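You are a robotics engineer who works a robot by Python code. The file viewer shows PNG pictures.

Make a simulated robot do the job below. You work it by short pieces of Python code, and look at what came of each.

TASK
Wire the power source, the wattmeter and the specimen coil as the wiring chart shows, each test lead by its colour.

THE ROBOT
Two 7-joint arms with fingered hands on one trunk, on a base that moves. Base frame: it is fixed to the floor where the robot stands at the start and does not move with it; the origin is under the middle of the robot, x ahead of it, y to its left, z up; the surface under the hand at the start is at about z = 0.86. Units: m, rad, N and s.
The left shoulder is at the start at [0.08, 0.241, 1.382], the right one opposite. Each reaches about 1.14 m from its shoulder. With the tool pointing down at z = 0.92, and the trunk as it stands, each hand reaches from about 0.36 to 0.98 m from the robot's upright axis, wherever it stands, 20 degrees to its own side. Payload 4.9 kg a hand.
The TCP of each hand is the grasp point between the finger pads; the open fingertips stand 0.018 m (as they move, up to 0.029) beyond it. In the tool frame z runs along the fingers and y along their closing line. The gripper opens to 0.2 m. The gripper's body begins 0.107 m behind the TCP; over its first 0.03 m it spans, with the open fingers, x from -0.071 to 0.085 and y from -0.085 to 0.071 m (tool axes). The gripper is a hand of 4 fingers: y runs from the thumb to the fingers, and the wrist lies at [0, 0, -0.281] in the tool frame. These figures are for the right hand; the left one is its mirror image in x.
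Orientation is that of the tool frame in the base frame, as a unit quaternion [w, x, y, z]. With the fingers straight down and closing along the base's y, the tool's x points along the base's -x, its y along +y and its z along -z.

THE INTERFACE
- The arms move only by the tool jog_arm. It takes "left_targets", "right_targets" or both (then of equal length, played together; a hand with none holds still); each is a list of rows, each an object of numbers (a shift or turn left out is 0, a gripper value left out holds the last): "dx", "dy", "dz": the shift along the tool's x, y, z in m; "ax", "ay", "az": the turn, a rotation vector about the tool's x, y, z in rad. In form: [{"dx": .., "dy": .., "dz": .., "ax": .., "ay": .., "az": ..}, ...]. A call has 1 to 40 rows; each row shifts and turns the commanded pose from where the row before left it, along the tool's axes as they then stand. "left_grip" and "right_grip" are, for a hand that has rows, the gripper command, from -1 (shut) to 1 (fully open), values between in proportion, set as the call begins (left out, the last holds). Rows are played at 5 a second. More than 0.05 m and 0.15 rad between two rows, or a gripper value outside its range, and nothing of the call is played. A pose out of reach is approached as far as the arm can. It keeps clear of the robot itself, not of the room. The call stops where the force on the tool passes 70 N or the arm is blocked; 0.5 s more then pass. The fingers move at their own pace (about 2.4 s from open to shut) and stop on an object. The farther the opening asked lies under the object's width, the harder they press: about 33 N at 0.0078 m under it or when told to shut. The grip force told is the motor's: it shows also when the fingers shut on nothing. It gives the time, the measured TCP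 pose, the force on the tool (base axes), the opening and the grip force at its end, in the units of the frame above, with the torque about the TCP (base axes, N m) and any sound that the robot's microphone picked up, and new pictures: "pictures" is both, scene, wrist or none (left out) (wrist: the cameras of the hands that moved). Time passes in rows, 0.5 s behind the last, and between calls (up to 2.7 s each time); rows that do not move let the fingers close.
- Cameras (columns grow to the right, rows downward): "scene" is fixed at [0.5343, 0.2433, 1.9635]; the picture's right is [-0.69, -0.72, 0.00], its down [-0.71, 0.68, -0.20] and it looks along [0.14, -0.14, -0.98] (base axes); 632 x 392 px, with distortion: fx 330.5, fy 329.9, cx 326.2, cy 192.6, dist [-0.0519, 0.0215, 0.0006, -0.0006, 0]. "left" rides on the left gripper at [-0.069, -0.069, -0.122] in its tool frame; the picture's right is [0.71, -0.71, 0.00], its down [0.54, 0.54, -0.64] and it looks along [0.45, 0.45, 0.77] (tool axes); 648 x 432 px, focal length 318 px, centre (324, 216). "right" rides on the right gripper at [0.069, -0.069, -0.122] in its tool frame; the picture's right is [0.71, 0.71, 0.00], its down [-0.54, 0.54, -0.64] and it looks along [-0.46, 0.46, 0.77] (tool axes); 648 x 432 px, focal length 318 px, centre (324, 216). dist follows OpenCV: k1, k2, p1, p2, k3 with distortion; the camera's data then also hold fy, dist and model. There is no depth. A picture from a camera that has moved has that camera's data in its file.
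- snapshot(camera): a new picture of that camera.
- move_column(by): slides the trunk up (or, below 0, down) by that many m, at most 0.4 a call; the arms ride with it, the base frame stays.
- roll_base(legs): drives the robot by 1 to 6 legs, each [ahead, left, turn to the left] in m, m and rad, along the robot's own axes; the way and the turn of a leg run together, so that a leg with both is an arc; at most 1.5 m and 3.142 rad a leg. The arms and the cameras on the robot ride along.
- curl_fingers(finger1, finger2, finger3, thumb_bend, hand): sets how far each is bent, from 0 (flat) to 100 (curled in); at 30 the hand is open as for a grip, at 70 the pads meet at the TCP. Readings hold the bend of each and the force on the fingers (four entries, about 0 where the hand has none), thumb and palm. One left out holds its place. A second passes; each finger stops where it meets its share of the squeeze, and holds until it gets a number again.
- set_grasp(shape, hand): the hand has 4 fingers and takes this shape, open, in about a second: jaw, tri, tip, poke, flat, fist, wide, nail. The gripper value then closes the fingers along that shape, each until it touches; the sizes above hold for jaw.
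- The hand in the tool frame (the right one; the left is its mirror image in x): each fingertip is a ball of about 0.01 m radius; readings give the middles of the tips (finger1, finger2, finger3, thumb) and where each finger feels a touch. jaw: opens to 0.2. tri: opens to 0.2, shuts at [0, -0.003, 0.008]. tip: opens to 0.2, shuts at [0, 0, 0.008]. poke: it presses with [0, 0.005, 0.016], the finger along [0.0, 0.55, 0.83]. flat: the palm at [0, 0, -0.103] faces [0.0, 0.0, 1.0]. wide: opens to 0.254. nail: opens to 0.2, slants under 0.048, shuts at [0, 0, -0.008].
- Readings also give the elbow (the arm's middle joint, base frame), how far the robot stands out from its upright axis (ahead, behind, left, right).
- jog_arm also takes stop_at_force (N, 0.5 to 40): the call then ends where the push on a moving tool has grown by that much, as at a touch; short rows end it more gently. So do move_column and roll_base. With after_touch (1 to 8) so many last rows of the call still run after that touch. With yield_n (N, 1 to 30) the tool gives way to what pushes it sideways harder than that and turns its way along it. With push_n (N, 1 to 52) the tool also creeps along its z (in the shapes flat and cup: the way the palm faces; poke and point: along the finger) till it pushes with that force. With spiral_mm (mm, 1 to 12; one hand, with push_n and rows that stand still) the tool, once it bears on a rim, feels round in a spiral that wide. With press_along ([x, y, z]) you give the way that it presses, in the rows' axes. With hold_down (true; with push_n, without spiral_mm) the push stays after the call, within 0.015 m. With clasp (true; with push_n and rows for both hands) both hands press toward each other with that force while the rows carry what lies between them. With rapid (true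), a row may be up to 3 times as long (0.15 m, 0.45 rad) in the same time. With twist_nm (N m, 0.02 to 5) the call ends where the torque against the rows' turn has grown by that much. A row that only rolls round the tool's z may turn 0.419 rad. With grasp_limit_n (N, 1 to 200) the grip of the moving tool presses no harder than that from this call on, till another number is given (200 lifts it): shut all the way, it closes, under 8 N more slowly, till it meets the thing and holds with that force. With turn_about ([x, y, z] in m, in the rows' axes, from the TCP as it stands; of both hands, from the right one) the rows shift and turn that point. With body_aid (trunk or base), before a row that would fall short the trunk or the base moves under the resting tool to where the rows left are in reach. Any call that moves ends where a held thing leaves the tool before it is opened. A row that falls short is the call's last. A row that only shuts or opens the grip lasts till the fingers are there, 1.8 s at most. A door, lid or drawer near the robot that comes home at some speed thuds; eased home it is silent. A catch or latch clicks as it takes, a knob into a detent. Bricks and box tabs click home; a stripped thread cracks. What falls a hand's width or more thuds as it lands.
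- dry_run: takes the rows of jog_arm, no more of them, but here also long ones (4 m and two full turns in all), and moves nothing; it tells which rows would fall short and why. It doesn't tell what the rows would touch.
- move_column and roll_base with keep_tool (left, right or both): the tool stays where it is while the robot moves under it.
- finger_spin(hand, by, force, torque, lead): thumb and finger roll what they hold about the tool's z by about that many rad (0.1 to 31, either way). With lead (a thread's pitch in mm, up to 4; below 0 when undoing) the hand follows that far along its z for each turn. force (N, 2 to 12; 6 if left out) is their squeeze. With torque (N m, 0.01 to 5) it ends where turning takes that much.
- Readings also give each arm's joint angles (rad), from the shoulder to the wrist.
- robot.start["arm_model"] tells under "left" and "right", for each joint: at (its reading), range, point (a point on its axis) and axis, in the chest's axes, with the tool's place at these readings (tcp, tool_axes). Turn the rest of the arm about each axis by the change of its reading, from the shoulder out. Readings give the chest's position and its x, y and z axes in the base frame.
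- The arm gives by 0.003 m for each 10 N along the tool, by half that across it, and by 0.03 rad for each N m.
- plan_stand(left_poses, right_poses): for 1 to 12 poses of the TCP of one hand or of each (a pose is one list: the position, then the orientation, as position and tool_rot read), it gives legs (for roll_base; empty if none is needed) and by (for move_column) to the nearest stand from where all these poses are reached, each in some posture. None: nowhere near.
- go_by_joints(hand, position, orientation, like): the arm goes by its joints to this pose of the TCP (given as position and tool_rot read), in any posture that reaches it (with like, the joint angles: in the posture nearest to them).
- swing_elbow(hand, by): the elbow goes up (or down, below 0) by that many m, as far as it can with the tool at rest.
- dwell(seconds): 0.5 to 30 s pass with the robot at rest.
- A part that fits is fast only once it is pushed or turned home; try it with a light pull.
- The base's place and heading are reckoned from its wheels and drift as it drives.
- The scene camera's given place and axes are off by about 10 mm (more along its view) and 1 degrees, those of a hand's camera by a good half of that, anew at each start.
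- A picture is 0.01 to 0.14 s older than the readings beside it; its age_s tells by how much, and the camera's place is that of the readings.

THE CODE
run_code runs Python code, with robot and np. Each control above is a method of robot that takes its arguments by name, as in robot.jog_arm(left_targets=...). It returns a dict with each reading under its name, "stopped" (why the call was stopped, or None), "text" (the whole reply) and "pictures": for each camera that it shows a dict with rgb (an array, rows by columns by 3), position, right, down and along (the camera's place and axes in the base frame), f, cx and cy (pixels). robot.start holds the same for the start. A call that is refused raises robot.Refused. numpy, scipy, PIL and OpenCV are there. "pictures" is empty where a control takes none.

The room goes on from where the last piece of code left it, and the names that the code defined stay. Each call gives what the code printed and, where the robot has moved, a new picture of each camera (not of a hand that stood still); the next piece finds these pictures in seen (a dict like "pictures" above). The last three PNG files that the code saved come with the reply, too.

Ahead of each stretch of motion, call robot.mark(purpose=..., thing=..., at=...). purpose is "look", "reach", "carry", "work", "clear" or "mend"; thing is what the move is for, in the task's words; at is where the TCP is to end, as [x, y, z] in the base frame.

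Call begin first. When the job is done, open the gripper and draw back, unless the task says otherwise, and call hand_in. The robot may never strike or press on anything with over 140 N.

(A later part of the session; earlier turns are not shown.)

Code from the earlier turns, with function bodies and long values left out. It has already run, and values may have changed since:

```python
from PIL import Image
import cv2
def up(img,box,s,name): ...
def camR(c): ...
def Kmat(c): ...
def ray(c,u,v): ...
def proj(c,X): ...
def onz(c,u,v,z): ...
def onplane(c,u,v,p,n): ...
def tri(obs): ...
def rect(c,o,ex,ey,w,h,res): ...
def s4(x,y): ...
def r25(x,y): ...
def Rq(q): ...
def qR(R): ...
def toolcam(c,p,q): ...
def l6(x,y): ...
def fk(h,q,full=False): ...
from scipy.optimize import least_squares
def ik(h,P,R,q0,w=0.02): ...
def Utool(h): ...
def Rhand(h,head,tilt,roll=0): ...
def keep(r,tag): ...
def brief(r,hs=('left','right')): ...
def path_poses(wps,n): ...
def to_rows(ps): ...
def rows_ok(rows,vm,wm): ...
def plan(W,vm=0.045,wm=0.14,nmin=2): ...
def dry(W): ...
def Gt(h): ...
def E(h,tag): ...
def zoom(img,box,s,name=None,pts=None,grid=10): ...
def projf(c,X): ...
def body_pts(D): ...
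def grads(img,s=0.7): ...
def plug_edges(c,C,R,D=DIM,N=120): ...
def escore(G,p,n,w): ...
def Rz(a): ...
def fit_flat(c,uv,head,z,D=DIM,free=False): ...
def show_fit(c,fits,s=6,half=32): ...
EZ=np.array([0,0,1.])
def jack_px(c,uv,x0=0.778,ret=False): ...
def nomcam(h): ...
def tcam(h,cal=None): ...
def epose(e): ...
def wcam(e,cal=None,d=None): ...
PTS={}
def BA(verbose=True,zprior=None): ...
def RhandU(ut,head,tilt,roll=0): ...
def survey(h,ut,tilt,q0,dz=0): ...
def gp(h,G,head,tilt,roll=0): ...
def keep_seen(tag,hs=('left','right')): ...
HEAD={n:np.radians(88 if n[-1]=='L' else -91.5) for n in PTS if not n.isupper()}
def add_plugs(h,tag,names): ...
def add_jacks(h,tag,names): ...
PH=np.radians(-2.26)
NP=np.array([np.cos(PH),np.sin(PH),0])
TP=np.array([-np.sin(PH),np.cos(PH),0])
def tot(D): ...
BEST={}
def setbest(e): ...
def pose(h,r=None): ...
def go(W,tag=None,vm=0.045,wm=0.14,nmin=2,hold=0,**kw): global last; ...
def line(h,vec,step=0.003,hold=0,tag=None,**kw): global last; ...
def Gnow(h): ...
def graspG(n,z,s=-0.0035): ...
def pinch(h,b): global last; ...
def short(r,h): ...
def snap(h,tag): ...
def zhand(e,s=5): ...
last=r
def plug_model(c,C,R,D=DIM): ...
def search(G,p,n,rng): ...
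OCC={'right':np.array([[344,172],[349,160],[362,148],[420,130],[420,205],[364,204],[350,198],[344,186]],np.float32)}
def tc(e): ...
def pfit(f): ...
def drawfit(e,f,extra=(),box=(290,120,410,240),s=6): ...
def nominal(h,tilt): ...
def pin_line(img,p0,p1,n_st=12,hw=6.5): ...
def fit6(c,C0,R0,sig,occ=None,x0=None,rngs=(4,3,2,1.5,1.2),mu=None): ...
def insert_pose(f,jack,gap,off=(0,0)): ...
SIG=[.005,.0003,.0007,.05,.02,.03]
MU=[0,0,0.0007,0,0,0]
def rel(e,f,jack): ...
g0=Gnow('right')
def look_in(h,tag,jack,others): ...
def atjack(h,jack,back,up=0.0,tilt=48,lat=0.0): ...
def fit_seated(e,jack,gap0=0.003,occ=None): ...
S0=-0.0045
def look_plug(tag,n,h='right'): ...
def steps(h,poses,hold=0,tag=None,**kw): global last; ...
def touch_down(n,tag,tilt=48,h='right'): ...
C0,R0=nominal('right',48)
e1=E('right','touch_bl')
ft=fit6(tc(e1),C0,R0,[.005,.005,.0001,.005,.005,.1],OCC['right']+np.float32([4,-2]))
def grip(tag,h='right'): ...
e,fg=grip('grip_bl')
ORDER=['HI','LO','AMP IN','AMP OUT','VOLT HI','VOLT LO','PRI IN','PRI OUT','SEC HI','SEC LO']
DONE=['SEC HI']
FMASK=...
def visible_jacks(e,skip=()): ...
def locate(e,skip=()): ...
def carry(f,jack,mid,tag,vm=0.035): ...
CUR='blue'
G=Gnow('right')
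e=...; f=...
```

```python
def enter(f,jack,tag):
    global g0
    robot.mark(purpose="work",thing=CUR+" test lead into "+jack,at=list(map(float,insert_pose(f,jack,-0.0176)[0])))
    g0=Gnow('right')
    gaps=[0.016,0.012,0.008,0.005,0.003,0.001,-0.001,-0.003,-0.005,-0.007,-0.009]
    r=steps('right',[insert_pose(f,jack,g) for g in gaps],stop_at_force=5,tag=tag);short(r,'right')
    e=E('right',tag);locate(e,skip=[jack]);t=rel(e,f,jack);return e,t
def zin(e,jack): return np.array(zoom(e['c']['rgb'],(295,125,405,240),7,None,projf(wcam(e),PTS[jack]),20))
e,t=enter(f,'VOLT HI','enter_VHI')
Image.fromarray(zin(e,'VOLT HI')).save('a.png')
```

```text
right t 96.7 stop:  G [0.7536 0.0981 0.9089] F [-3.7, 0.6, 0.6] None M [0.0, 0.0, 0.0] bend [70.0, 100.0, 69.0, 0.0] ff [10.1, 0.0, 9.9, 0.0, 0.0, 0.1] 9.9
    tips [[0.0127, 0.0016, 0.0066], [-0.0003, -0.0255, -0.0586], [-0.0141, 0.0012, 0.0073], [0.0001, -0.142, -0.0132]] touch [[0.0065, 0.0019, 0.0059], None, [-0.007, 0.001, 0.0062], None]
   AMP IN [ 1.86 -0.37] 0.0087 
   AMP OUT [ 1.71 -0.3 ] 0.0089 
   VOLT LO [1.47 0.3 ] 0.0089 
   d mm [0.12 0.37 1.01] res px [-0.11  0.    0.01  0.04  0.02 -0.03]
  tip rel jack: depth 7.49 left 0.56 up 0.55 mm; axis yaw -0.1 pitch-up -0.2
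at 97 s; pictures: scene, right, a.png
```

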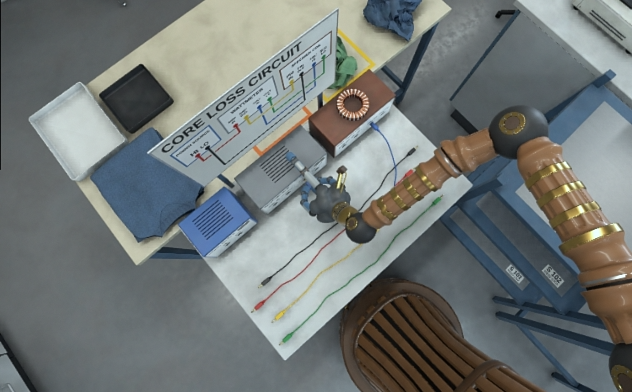

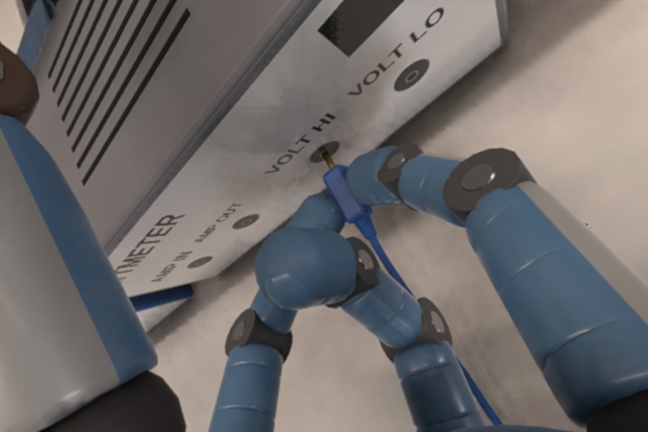

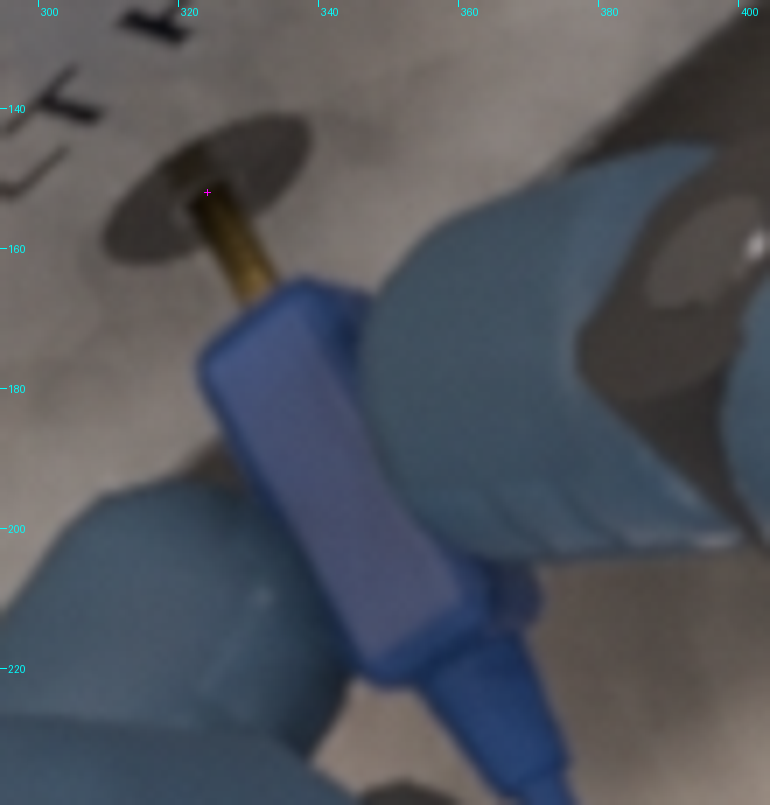

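```python
r=line('right',-NP*0.002,step=0.002); 
r=pinch('right',100); short(r,'right')
def press(jack,tag,d,up=0.001):
    r=line('right',NP*d+EZ*up,step=0.004,stop_at_force=22,hold=1,tag=tag); short(r,'right')
    e=E('right',tag);locate(e,skip=[jack]);f=fit_seated(e,jack,0.001,OCC['right']+np.float32([4,4]))
    Image.fromarray(zin(e,jack)).save('a.png');return r
r=press('VOLT HI','press_VHI',0.0215)
```

```text
right t 98.0 stop:  G [0.7531 0.0993 0.9106] F [0.9, 0.5, -0.3] [-0.65, -0.59, -0.4] M [0.03, -0.01, -0.01] bend [70.0, 100.0, 69.0, 0.0] ff [11.5, 0.0, 11.4, 0.0, 0.0, 0.0] 11.8
    tips [[0.0128, 0.0009, 0.0065], [-0.0003, -0.0255, -0.0586], [-0.0142, -0.0002, 0.0063], [0.0001, -0.142, -0.0132]] touch [[0.0058, 0.002, 0.0061], None, [-0.0069, -0.0004, 0.0055], None]
right t 99.6 stop:  G [0.769  0.0983 0.9105] F [-13.0, -0.4, 2.9] None M [-0.01, 0.03, -0.01] bend [70.0, 100.0, 70.0, 0.0] ff [16.2, 0.0, 14.7, 0.0, 0.0, 0.0] 15.0
    tips [[0.0129, 0.0033, 0.0052], [-0.0003, -0.0255, -0.0586], [-0.0128, 0.0045, 0.0052], [0.0001, -0.142, -0.0132]] touch [[0.0065, 0.0038, 0.0054], None, [-0.0068, 0.0039, 0.0055], None]
   > heard: snap
   AMP IN [ 0.12 -0.95] 0.0087 
   VOLT LO [-1.17 -0.76] 0.0087 
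   d mm [-0.74 -0.16  0.37] res px [-0.07  0.03  0.05  0.  ]
  fwd,left,up mm [-1.36  0.26  0.18] roll,pitch,yaw deg [12.7 -1.4 -1.3] sd [0.35 0.18 0.42] [1.7 2.6 0.9] rms 0.52 tip [0.7976 0.096  0.9055]
at 100 s; pictures: scene, right, a.png
```

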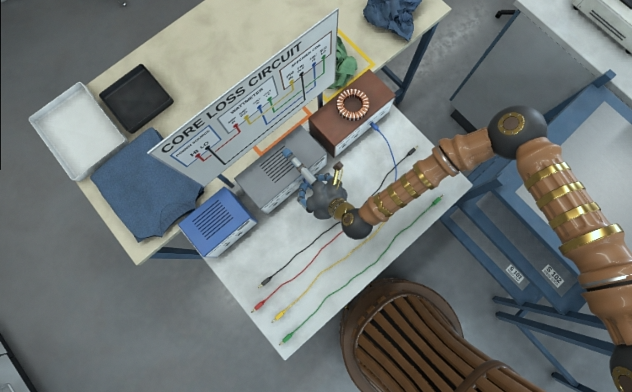

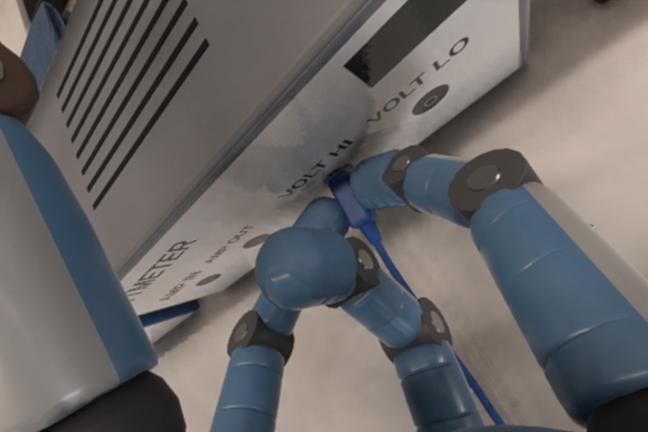

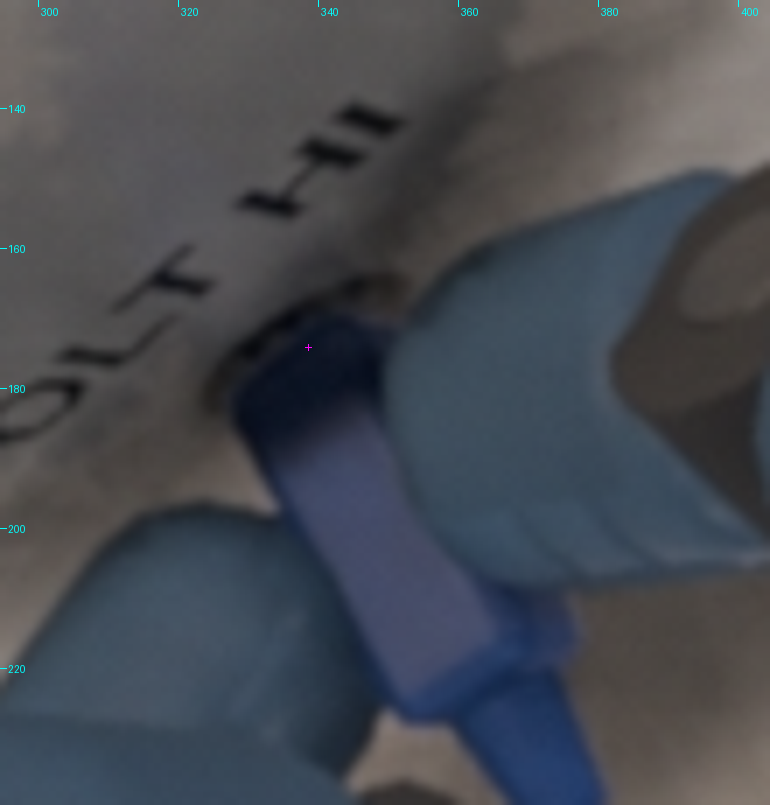

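```python
def check_release(jack,tag,d=0.012):
    robot.mark(purpose="work",thing=CUR+" test lead in "+jack+", light pull",at=list(map(float,pose('right')[0]-NP*d)))
    r=line('right',-NP*d-EZ*0.0015,step=0.004,hold=2); short(r,'right')
    robot.mark(purpose="clear",thing=CUR+" test lead in "+jack,at=list(map(float,pose('right')[0]+[-0.02,0,0.04])))
    r=pinch('right',67); short(r,'right')
    e=snap('right',tag);locate(e,skip=[jack]);f=fit_seated(e,jack,0.0,OCC['right']+np.float32([4,-2]));DONE.append(jack)
    Image.fromarray(zin(e,jack)).save('a.png')
check_release('VOLT HI','rel_VHI')
sc_=robot.snapshot(camera='scene')['pictures']['scene']
def top(c,name): Image.fromarray(rect(c,[0.85,0.56,0.866],[0,-1,0],[-1,0,0],0.9,0.5,0.0006)).save(name)
top(sc_,'b.png')
```

```text
right t 100.9 stop:  G [0.764  0.0978 0.9088] F [2.8, -0.5, -2.1] [2.12, -0.51, -0.4] M [-0.01, 0.0, 0.01] bend [70.0, 100.0, 70.0, 0.0] ff [10.7, 0.0, 10.8, 0.1, 0.0, 0.1] 10.4
    tips [[0.013, -0.0004, 0.0057], [-0.0003, -0.0255, -0.0586], [-0.0143, 0.0, 0.0063], [0.0001, -0.142, -0.0132]] touch [[0.0057, 0.0003, 0.0065], None, [-0.0068, 0.0003, 0.006], None]
right t 102.1 stop:  G [0.763  0.0978 0.9082] F [0.0, -0.1, -0.7] [0.85, 0.0, -0.15] M [0.01, 0.02, -0.03] bend [67.0, 100.0, 67.0, 0.0] ff [0.0, 0.0, 0.0, 0.0, 0.0, 0.1] 0.2
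    tips [[0.0178, 0.0003, 0.008], [-0.0003, -0.0255, -0.0586], [-0.0178, -0.0002, 0.0084], [0.0001, -0.142, -0.0132]] touch None
   AMP IN [-0.01 -1.03] 0.0086 
   VOLT LO [-1.18 -1.02] 0.0088 
   d mm [-0.82 -0.1   0.27] res px [-0.06  0.03  0.04  0.01]
  fwd,left,up mm [1.76 0.11 0.27] roll,pitch,yaw deg [ 2.5  0.4 -0. ] sd [0.35 0.18 0.41] [2.1 2.5 1. ] rms 0.51 tip [0.8008 0.0965 0.9046]
at 102 s; pictures: scene, right, a.png, b.png
```

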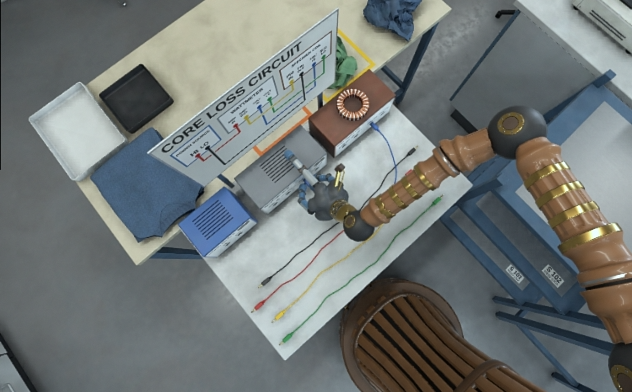

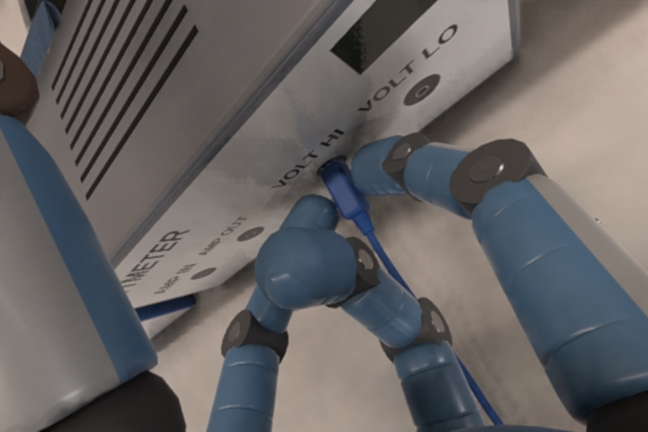

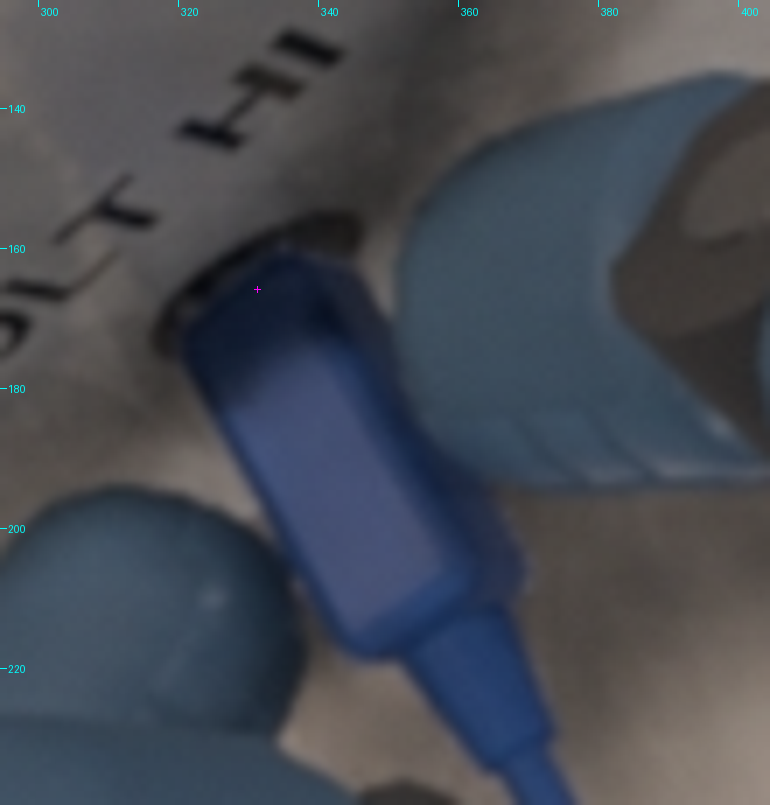

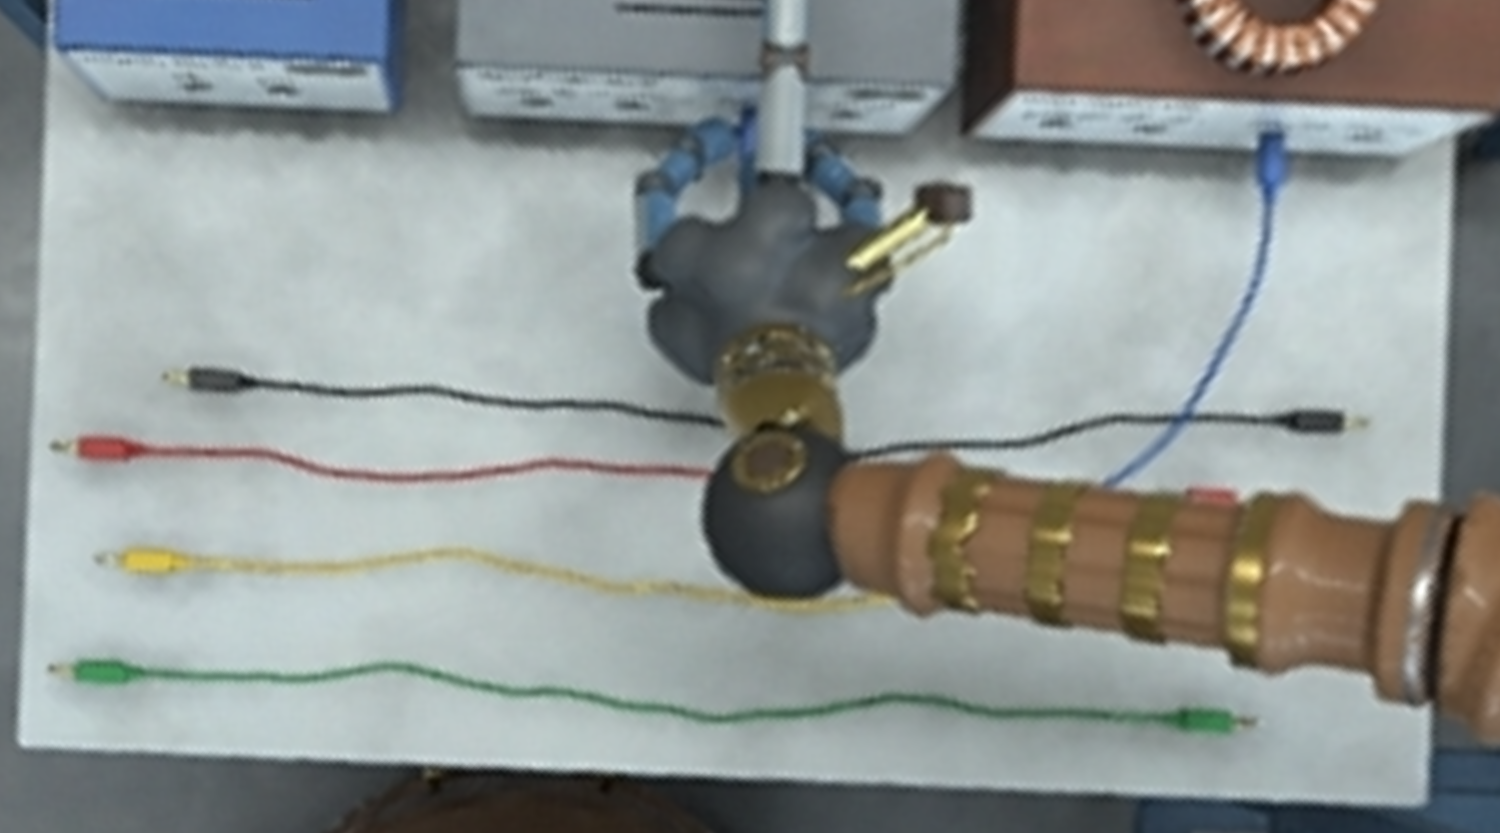

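```python
def reach(n,mid,tag,tilt=48):
    robot.mark(purpose="reach",thing=CUR+" test lead, "+("left" if n[-1]=='L' else "right")+" plug",at=list(map(float,gp('right',graspG(n,0.872,S0),np.degrees(HEAD[n]),tilt)[0])))
    G=Gnow('right')
    W={'right':[gp('right',G+[-0.006,0,0.026],np.degrees(PH),tilt)]+mid+[gp('right',graspG(n,0.888,S0),np.degrees(HEAD[n]),tilt)]}
    d=robot.dry_run(right_targets=plan(W)['right'])['text'].split('\n')[0];print(d)
    assert 'every row is in reach' in d
    r=go(W,tag=tag,hold=1);short(r,'right');print(r['right_joint angles'],r['right_elbow'])
    Image.fromarray(look_plug(tag,n)).save('a.png')
CUR='black'
reach('blackR',[gp('right',[0.68,-0.03,0.97],-35,48),gp('right',[0.61,-0.215,0.935],-88,48)],'astride_kr')
```

```text
every row is in reach
right t 106.5 stop:  G [ 0.6062 -0.2404  0.8882] F [-0.3, 0.6, 0.1] None M [0.0, 0.02, 0.02] bend [67.0, 100.0, 67.0, 0.0] ff [0.1, 0.0, 0.0, 0.0, 0.0, 0.0] 0.1
    tips [[0.0169, -0.0002, 0.0085], [-0.0003, -0.0255, -0.0586], [-0.0178, -0.0002, 0.0084], [0.0001, -0.142, -0.0132]] touch None
[0.883, 1.19, -2.072, 1.628, 0.67, -1.847, -0.55] [0.3649, -0.3041, 1.2743]
  fwd,left,up mm [-0.15 -0.02  0.  ] roll,pitch,yaw deg [-0.   0.  -0.3] sd [0.23 0.06 0.1 ] [0.3 0.3 0.2] rms 0.15 tip [ 0.6033 -0.2776  0.866 ]
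blackR moved [-0.0012  0.0002  0.0001] 0.1 now [ 0.6045 -0.2452  0.866 ] -92.0 score 23.2
at 107 s; pictures: scene, right, a.png
```

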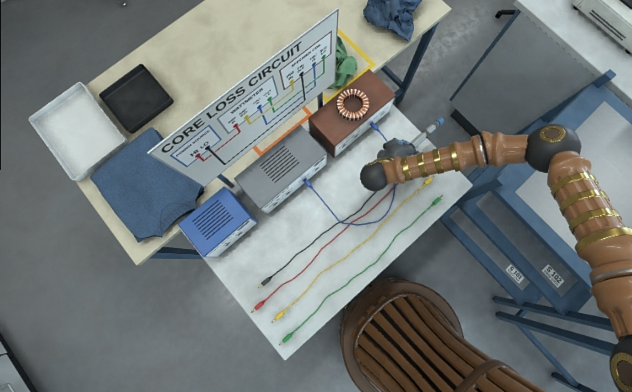

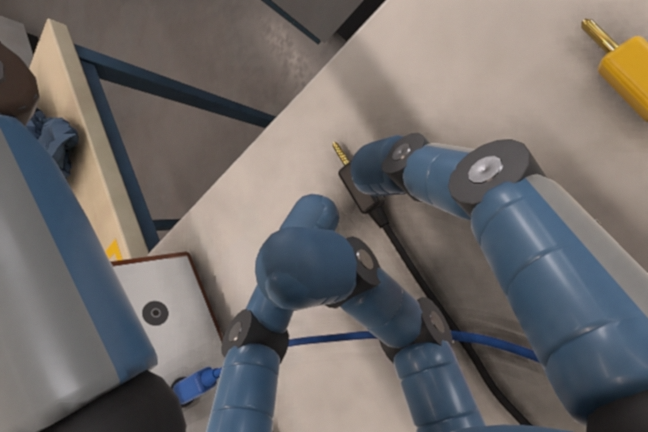

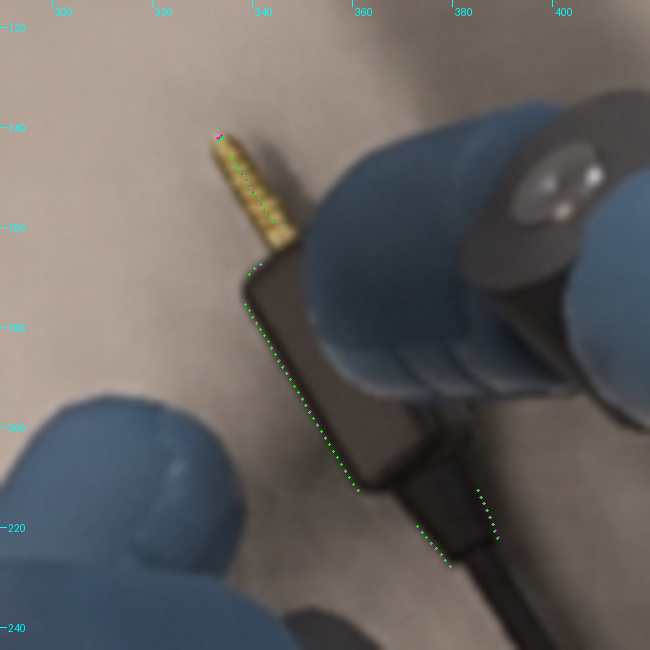

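```python
S0=-0.006
def pick(n,tag,tilt=48):
    r=touch_down(n+'_','touch_'+tag,tilt)
    e1=E('right','touch_'+tag);ft=fit6(tc(e1),C0,R0,[.005,.005,.0001,.005,.005,.1],OCC['right']+np.float32([4,-2]),x0=[0.002,0,0,0,0,0]);pfit(ft)
    ff=r['right_finger forces'];ok=r['stopped'] and Gnow('right')[2]<0.874 and min(ff[0],ff[2])>0.3 and abs(ft['x'][1])<0.002
    if not ok:
        print('NOT closing');Image.fromarray(drawfit(e1,ft)).save('a.png');return None
    r=pinch('right',100);short(r,'right');e=snap('right','grip_'+tag);setbest(e)
    f=fit6(tc(e),C0,R0,SIG,OCC['right'],mu=MU,x0=[ft['x'][0]-0.001,0,0.001,0,0,0]);pfit(f)
    Image.fromarray(np.hstack([drawfit(e1,ft),drawfit(e,f)])).save('a.png');return f
MU=[0,0.0002,0.001,0,0,0]
fg=pick('blackR','kr')
```

```text
right t 108.9 stop: stopped in row 9 (right hand): the force on the tool changed G [ 0.6054 -0.2396  0.8721] F [-0.1, -1.0, 4.1] None M [-0.09, 0.02, -0.04] bend [67.0, 100.0, 68.0, 0.0] ff [2.3, 0.0, 1.9, 0.0, 0.0, 0.0] 1.7
    tips [[0.0172, 0.0002, 0.0083], [-0.0003, -0.0255, -0.0586], [-0.0162, 0.0008, 0.0074], [0.0001, -0.142, -0.0132]] touch [[0.0155, 0.0061, 0.0197], None, [-0.0145, 0.0069, 0.0185], None]
  fwd,left,up mm [ 1.73 -0.06  0.  ] roll,pitch,yaw deg [-0.   0.  -0.1] sd [0.17 0.07 0.1 ] [0.3 0.3 0.2] rms 0.22 tip [ 0.0001 -0.021   0.0398]
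right t 109.9 stop:  G [ 0.6054 -0.2396  0.8721] F [0.2, -0.3, 0.2] [-0.25, -0.31, 1.23] M [0.0, -0.01, 0.02] bend [69.0, 100.0, 70.0, 0.0] ff [8.9, 0.0, 8.6, 0.0, 0.0, 0.1] 8.8
    tips [[0.0135, 0.0008, 0.0072], [-0.0003, -0.0255, -0.0586], [-0.0126, 0.0011, 0.0052], [0.0001, -0.142, -0.0132]] touch [[0.0072, 0.0005, 0.0074], None, [-0.0062, 0.0002, 0.0049], None]
  fwd,left,up mm [1.25 0.03 0.55] roll,pitch,yaw deg [-0.   0.1  2.3] sd [0.31 0.21 0.48] [1.8 1.  0.4] rms 0.15 tip [-0.0013 -0.021   0.0391]
at 110 s; pictures: scene, right, a.png
```

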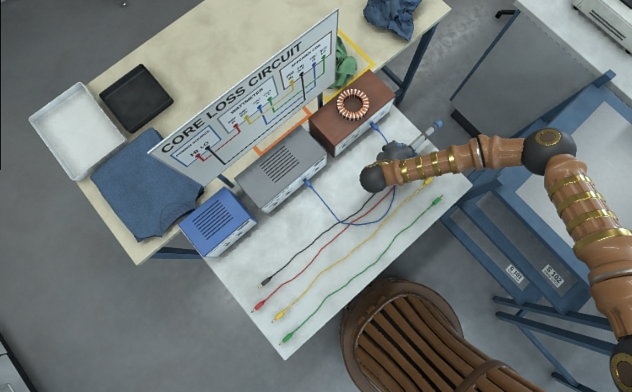

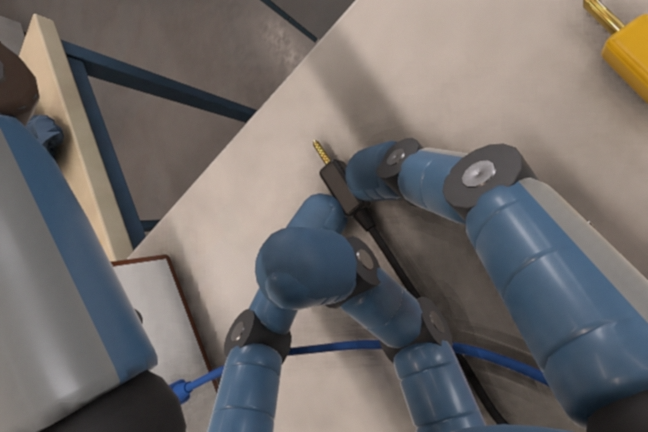

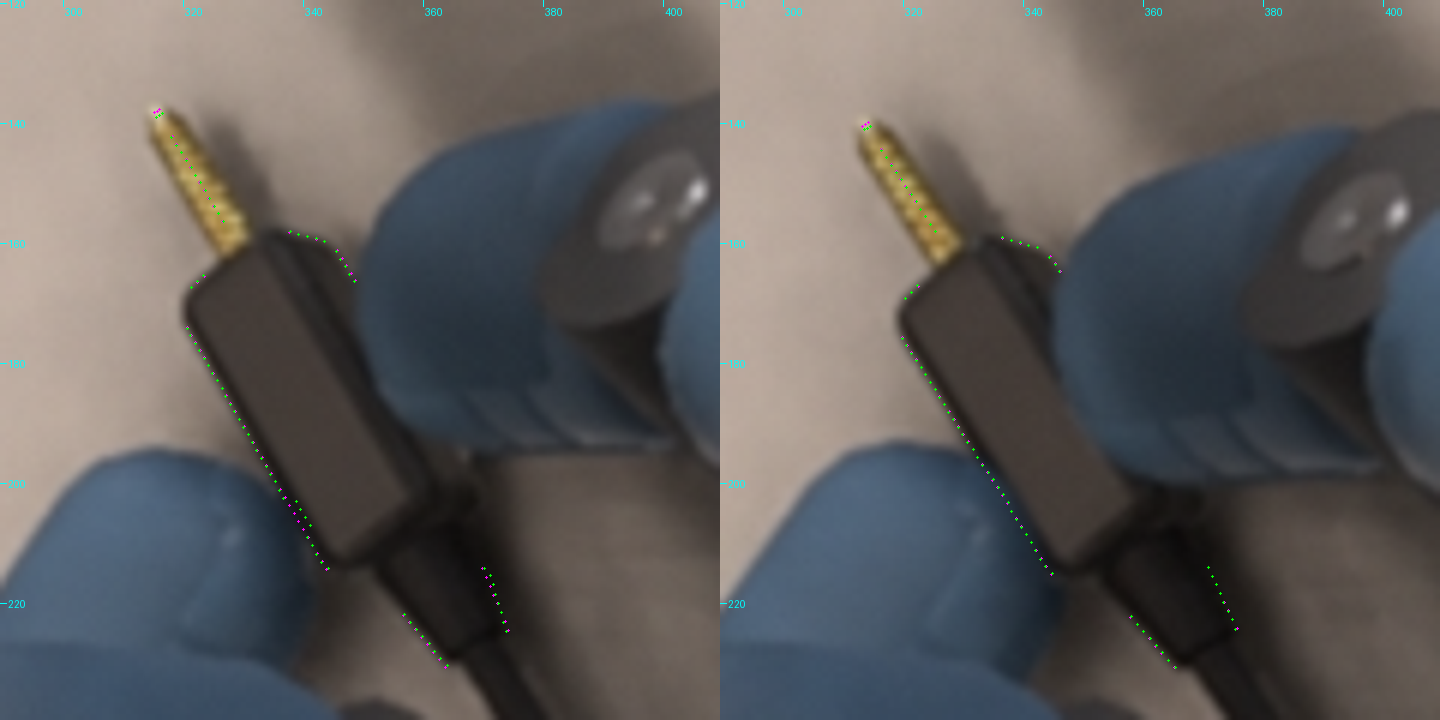

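```python
r=pinch('right',100);short(r,'right')
G=Gnow('right')
e,f=carry(fg,'PRI OUT',[gp('right',G+[0.003,0.008,0.035],-86,48),gp('right',[0.655,-0.195,0.95],-45,48),gp('right',[0.70,-0.14,0.93],-8,48)],'front_POUT',vm=0.03)
```

```text
right t 110.8 stop:  G [ 0.6053 -0.2397  0.8714] F [0.8, -0.1, 0.1] [-0.22, 0.05, 0.16] M [-0.03, 0.06, 0.0] bend [69.0, 100.0, 70.0, 0.0] ff [11.8, 0.1, 11.8, 0.1, 0.0, 0.1] 12.2
    tips [[0.0148, -0.0006, 0.0056], [-0.0003, -0.0255, -0.0586], [-0.013, 0.0012, 0.0041], [0.0001, -0.142, -0.0132]] touch [[0.0072, 0.0001, 0.0067], None, [-0.0061, 0.0018, 0.005], None]
right t 114.6 stop:  G [ 0.7148 -0.1302  0.9105] F [-0.5, 0.2, -0.2] None M [-0.02, -0.03, 0.01] bend [69.0, 100.0, 70.0, 0.0] ff [11.6, 0.0, 11.6, 0.0, 0.0, 0.1] 11.1
    tips [[0.0148, -0.0006, 0.0056], [-0.0003, -0.0255, -0.0586], [-0.013, 0.0012, 0.0041], [0.0001, -0.142, -0.0132]] touch [[0.0072, -0.0006, 0.0056], None, [-0.0052, -0.0002, 0.0048], None]
   VOLT LO [-0.48 -0.96] 0.0085 
   PRI IN [-0.56 -0.85] 0.0088 
   PRI OUT [-0.29 -0.54] 0.0088 
   d mm [-0.51 -0.08  0.01] res px [ 0.02  0.08  0.14  0.1  -0.11 -0.12]
  fwd,left,up mm [1.36 0.34 1.11] roll,pitch,yaw deg [ 1.1 -1.1  4. ] sd [0.31 0.21 0.48] [1.7 1.  0.4] rms 0.17 tip [-0.0026 -0.022   0.0383]
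  tip rel jack: depth -20.49 left 0.98 up 1.99 mm; axis yaw 1.4 pitch-up 1.1
at 115 s; pictures: scene, right, a.png
```

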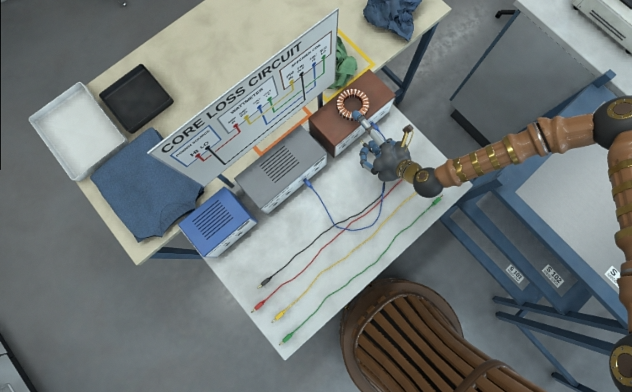

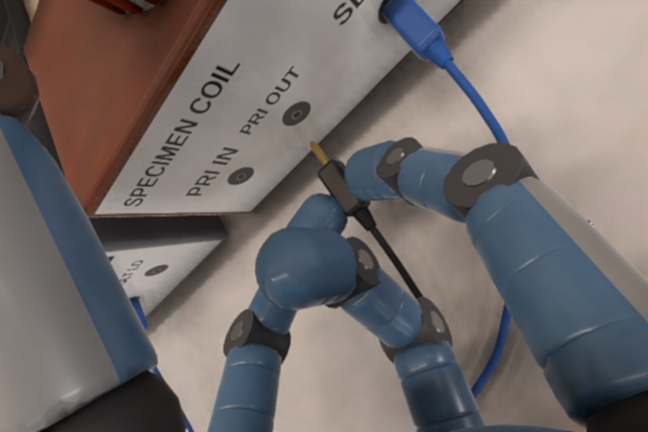

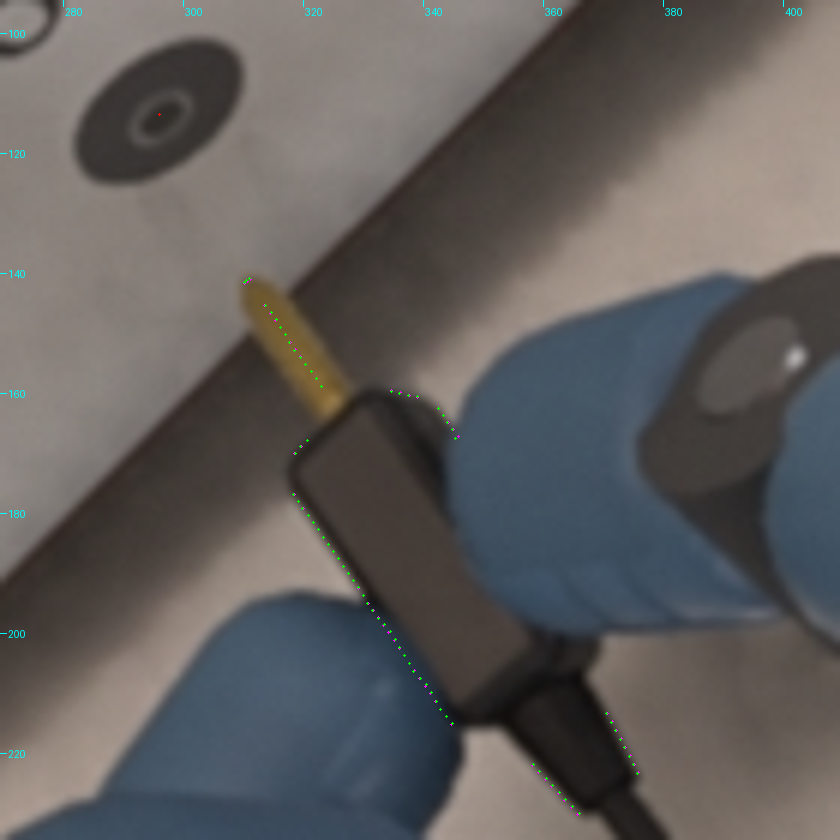

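```python
e,t=enter(f,'PRI OUT','enter_POUT')
Image.fromarray(zin(e,'PRI OUT')).save('a.png')
```

```text
right t 117.2 stop:  G [ 0.7431 -0.1318  0.9088] F [-2.2, -0.3, 0.2] None M [0.03, 0.02, 0.0] bend [69.0, 100.0, 70.0, 0.0] ff [12.1, 0.0, 12.3, 0.0, 0.0, 0.0] 12.1
    tips [[0.0133, -0.0001, 0.0055], [-0.0003, -0.0255, -0.0586], [-0.013, 0.0026, 0.0037], [0.0001, -0.142, -0.0132]] touch [[0.0065, 0.0017, 0.0056], None, [-0.0056, 0.0014, 0.0049], None]
   VOLT LO [-0.7  0.4] 0.0086 
   PRI IN [-0.44 -0.03] 0.0091 
   d mm [ 0.02  0.08 -0.41] res px [ 0.06 -0.09 -0.03  0.07]
  tip rel jack: depth 8.25 left -0.02 up -0.76 mm; axis yaw 0.3 pitch-up 0.1
at 117 s; pictures: scene, right, a.png
```

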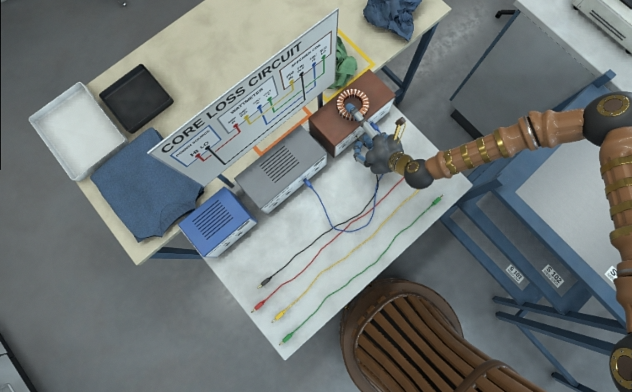

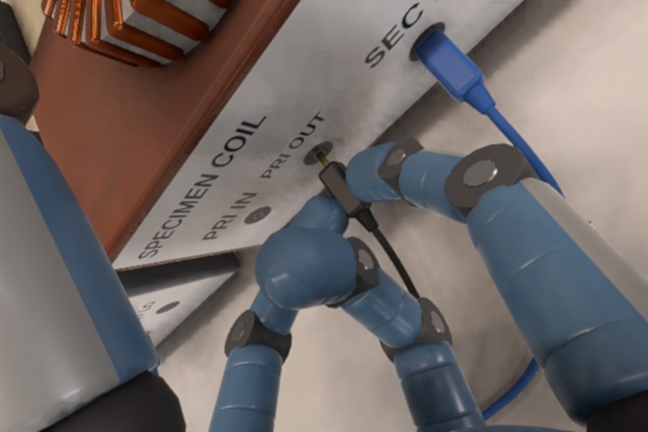

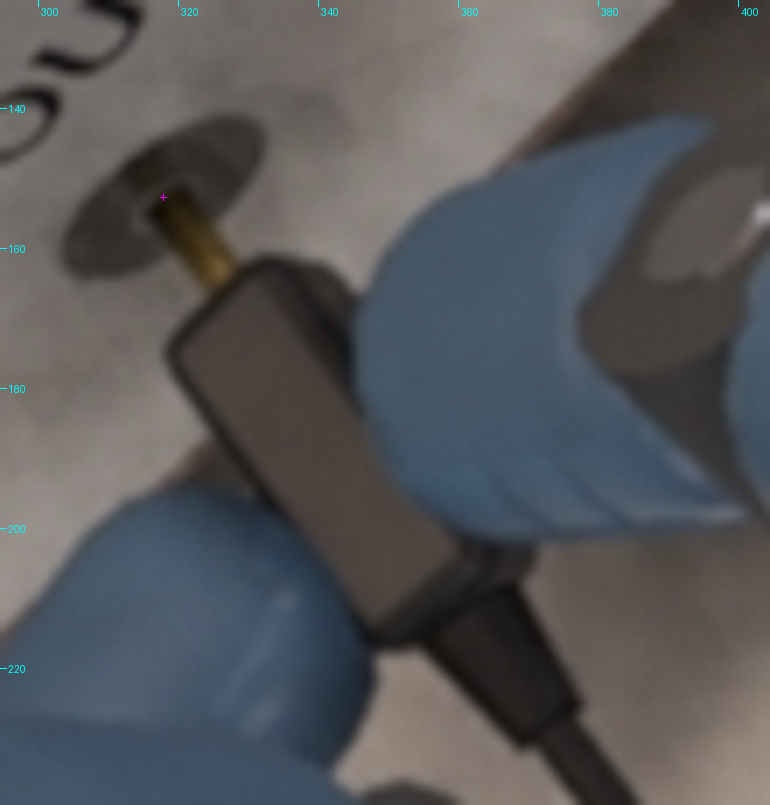

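```python
r=press('PRI OUT','press_POUT',0.0195)
if 'snap' in r['text']: check_release('PRI OUT','rel_POUT')
top(robot.snapshot(camera='scene')['pictures']['scene'],'b.png')
```

```text
right t 118.6 stop:  G [ 0.7572 -0.1316  0.9104] F [-15.6, 1.6, 3.1] None M [0.01, 0.08, -0.03] bend [69.0, 100.0, 71.0, 0.0] ff [15.0, 0.1, 16.1, 0.0, 0.0, 0.0] 15.3
    tips [[0.0136, 0.0034, 0.0056], [-0.0003, -0.0255, -0.0586], [-0.0124, 0.0058, 0.0035], [0.0001, -0.142, -0.0132]] touch [[0.0078, 0.0037, 0.0047], None, [-0.0047, 0.0049, 0.0041], None]
   > heard: snap
   VOLT LO [ 0.74 -0.74] 0.0085 
   d mm [-0.16  0.44  0.34] res px [-0.04  0.03]
  fwd,left,up mm [0.91 0.74 0.67] roll,pitch,yaw deg [20.8 -1.2  1.5] sd [0.27 0.2  0.43] [2.5 2.7 0.7] rms 0.5 tip [ 0.7906 -0.1319  0.906 ]
right t 119.9 stop:  G [ 0.7527 -0.1311  0.9084] F [0.2, 1.7, 0.0] [0.2, 1.42, 0.42] M [0.02, 0.0, -0.01] bend [69.0, 100.0, 71.0, 0.0] ff [10.5, 0.1, 12.1, 0.0, 0.1, 0.1] 11.9
    tips [[0.0136, -0.0009, 0.0061], [-0.0003, -0.0255, -0.0586], [-0.0122, -0.0002, 0.0035], [0.0001, -0.142, -0.0132]] touch [[0.0073, -0.0011, 0.0061], None, [-0.006, 0.0002, 0.0048], None]
right t 121.2 stop:  G [ 0.7515 -0.1324  0.9075] F [-0.6, -0.1, -0.3] [0.19, 0.4, 0.12] M [-0.02, -0.03, -0.01] bend [67.0, 100.0, 68.0, 0.0] ff [0.0, 0.0, 0.0, 0.0, 0.1, 0.1] 0.0
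    tips [[0.0179, -0.0002, 0.0082], [-0.0003, -0.0255, -0.0586], [-0.0158, 0.0002, 0.0083], [0.0001, -0.142, -0.0132]] touch None
   VOLT LO [ 1.1  -1.01] 0.0085 
   d mm [-0.2   0.61  0.5 ] res px [-0.05  0.04]
  fwd,left,up mm [1.28 0.27 0.32] roll,pitch,yaw deg [ 6.  -0.9 -0.3] sd [0.35 0.17 0.41] [1.5 2.5 0.9] rms 0.53 tip [ 0.7909 -0.1333  0.9054]
at 121 s; pictures: scene, right, a.png, b.png
```

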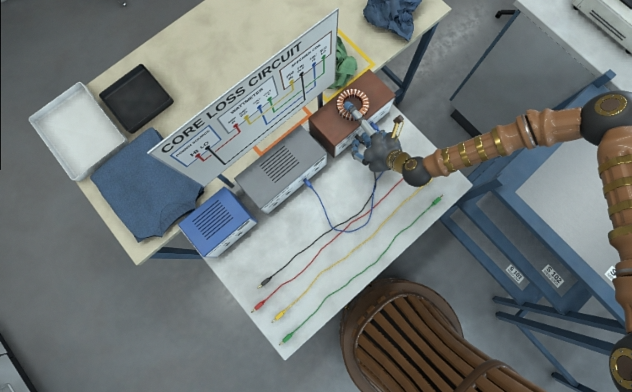

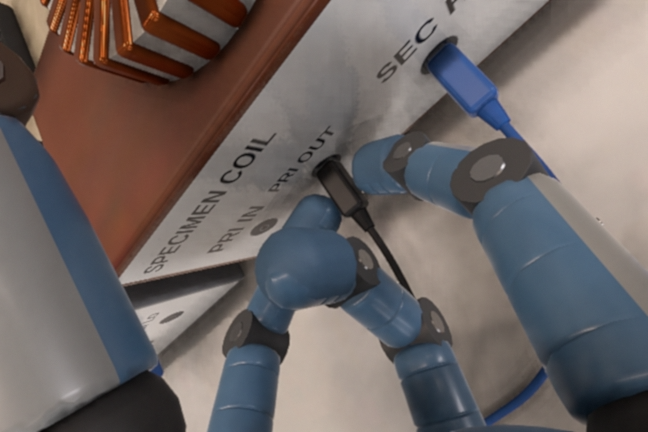

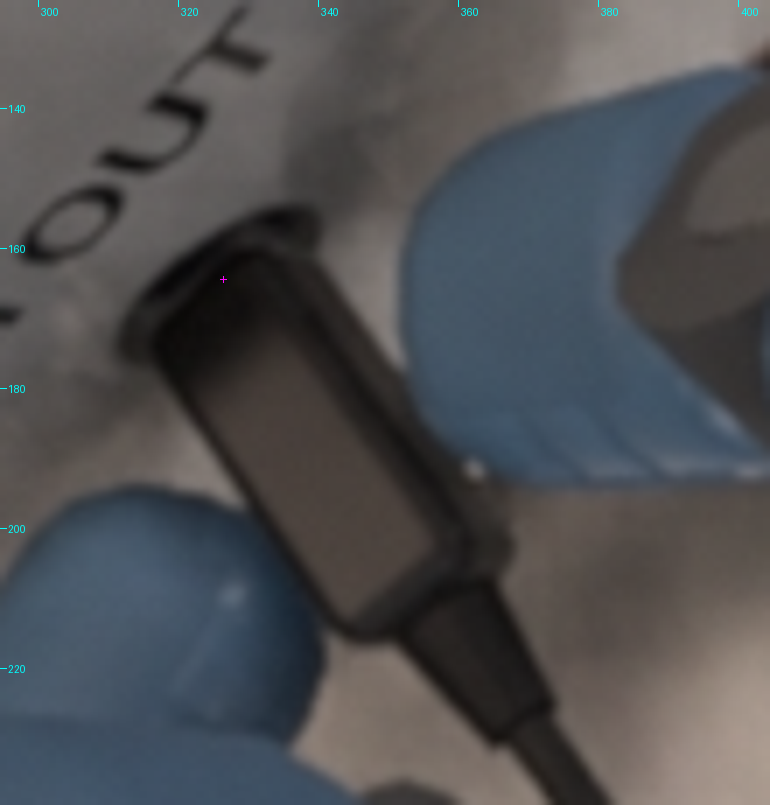

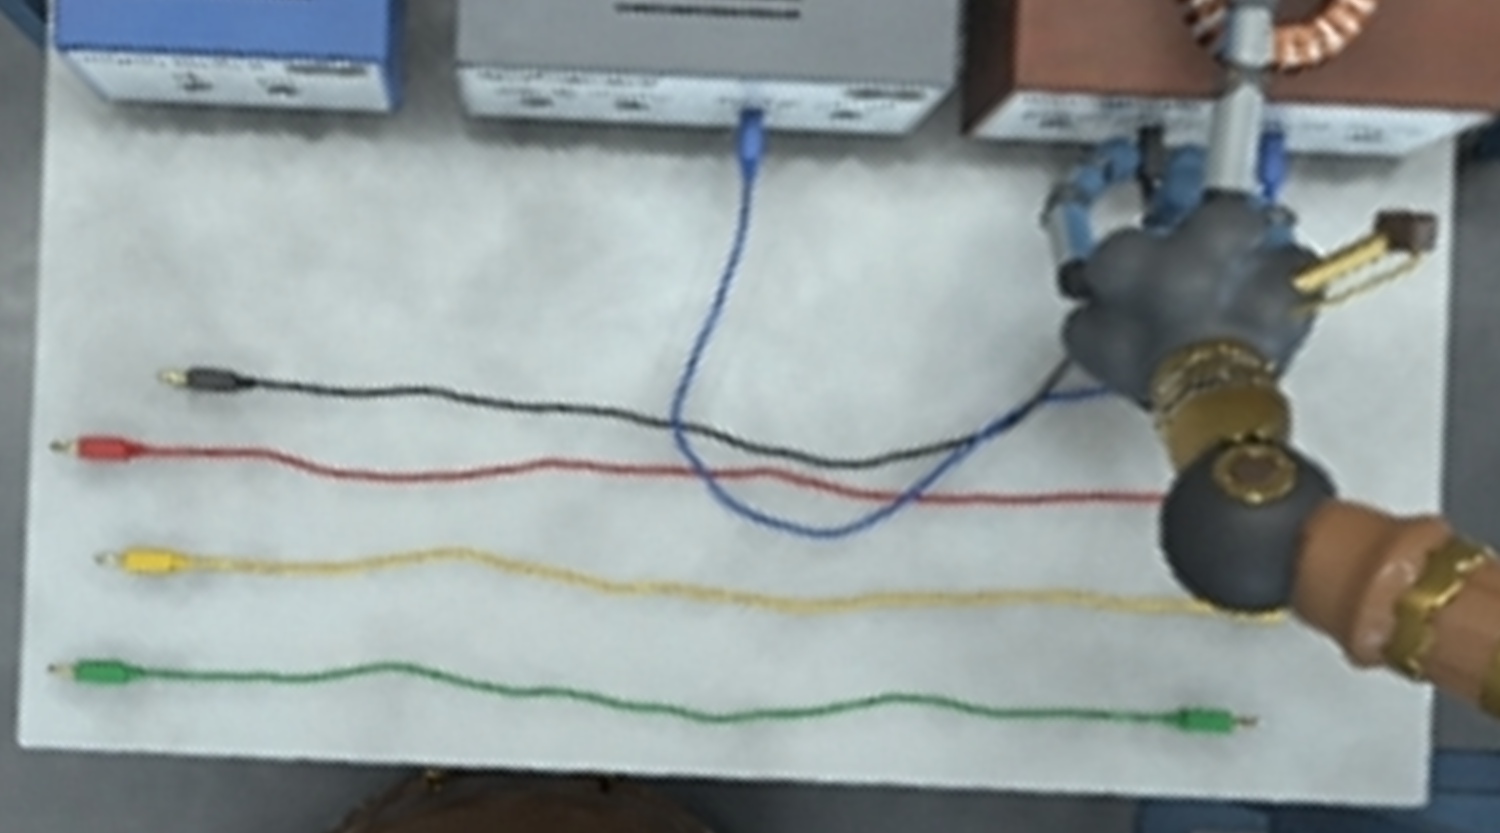

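```python
def check_release(jack,tag):
    d=0.00078*(abs(last['right_ft_force'][0])+3.5)
    robot.mark(purpose="work",thing=CUR+" test lead in "+jack+", light pull",at=list(map(float,pose('right')[0]-NP*d)))
    r=line('right',-NP*d-EZ*0.0015,step=0.004,hold=2); short(r,'right')
    robot.mark(purpose="clear",thing=CUR+" test lead in "+jack,at=list(map(float,pose('right')[0]+[-0.02,0,0.04])))
    r=pinch('right',67); short(r,'right')
    e=snap('right',tag);locate(e,skip=[jack]);f=fit_seated(e,jack,0.0,OCC['right']+np.float32([4,-2]));DONE.append(jack)
    Image.fromarray(zin(e,jack)).save('a.png')
PTS['blackL']=PTS['blackL']+[0,0.002,0]
reach('blackL',[gp('right',[0.67,0.12,0.98],38,48),gp('right',[0.632,0.38,0.935],85,48)],'astride_kl')
```

```text
every row is in reach
right t 125.6 stop:  G [0.6343 0.4089 0.8872] F [0.0, -0.3, 0.9] None M [-0.01, 0.0, 0.04] bend [67.0, 100.0, 67.0, 0.0] ff [0.0, 0.1, 0.0, 0.1, 0.1, 0.0] 0.0
    tips [[0.0169, -0.0006, 0.0078], [-0.0003, -0.0255, -0.0586], [-0.0174, -0.0002, 0.008], [0.0001, -0.142, -0.0132]] touch None
[0.264, 1.407, -2.293, 1.485, -0.222, 0.14, -1.62] [0.5076, -0.0954, 1.3605]
  fwd,left,up mm [-0.16  0.04 -0.01] roll,pitch,yaw deg [ 0.  -0.  -0.1] sd [0.2  0.06 0.1 ] [0.3 0.3 0.2] rms 0.2 tip [0.6319 0.4451 0.866 ]
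blackL moved [-0.0024 -0.0033  0.0001] -2.0 now [0.6293 0.4128 0.866 ] 85.6 score 23.6
at 126 s; pictures: scene, right, a.png
```

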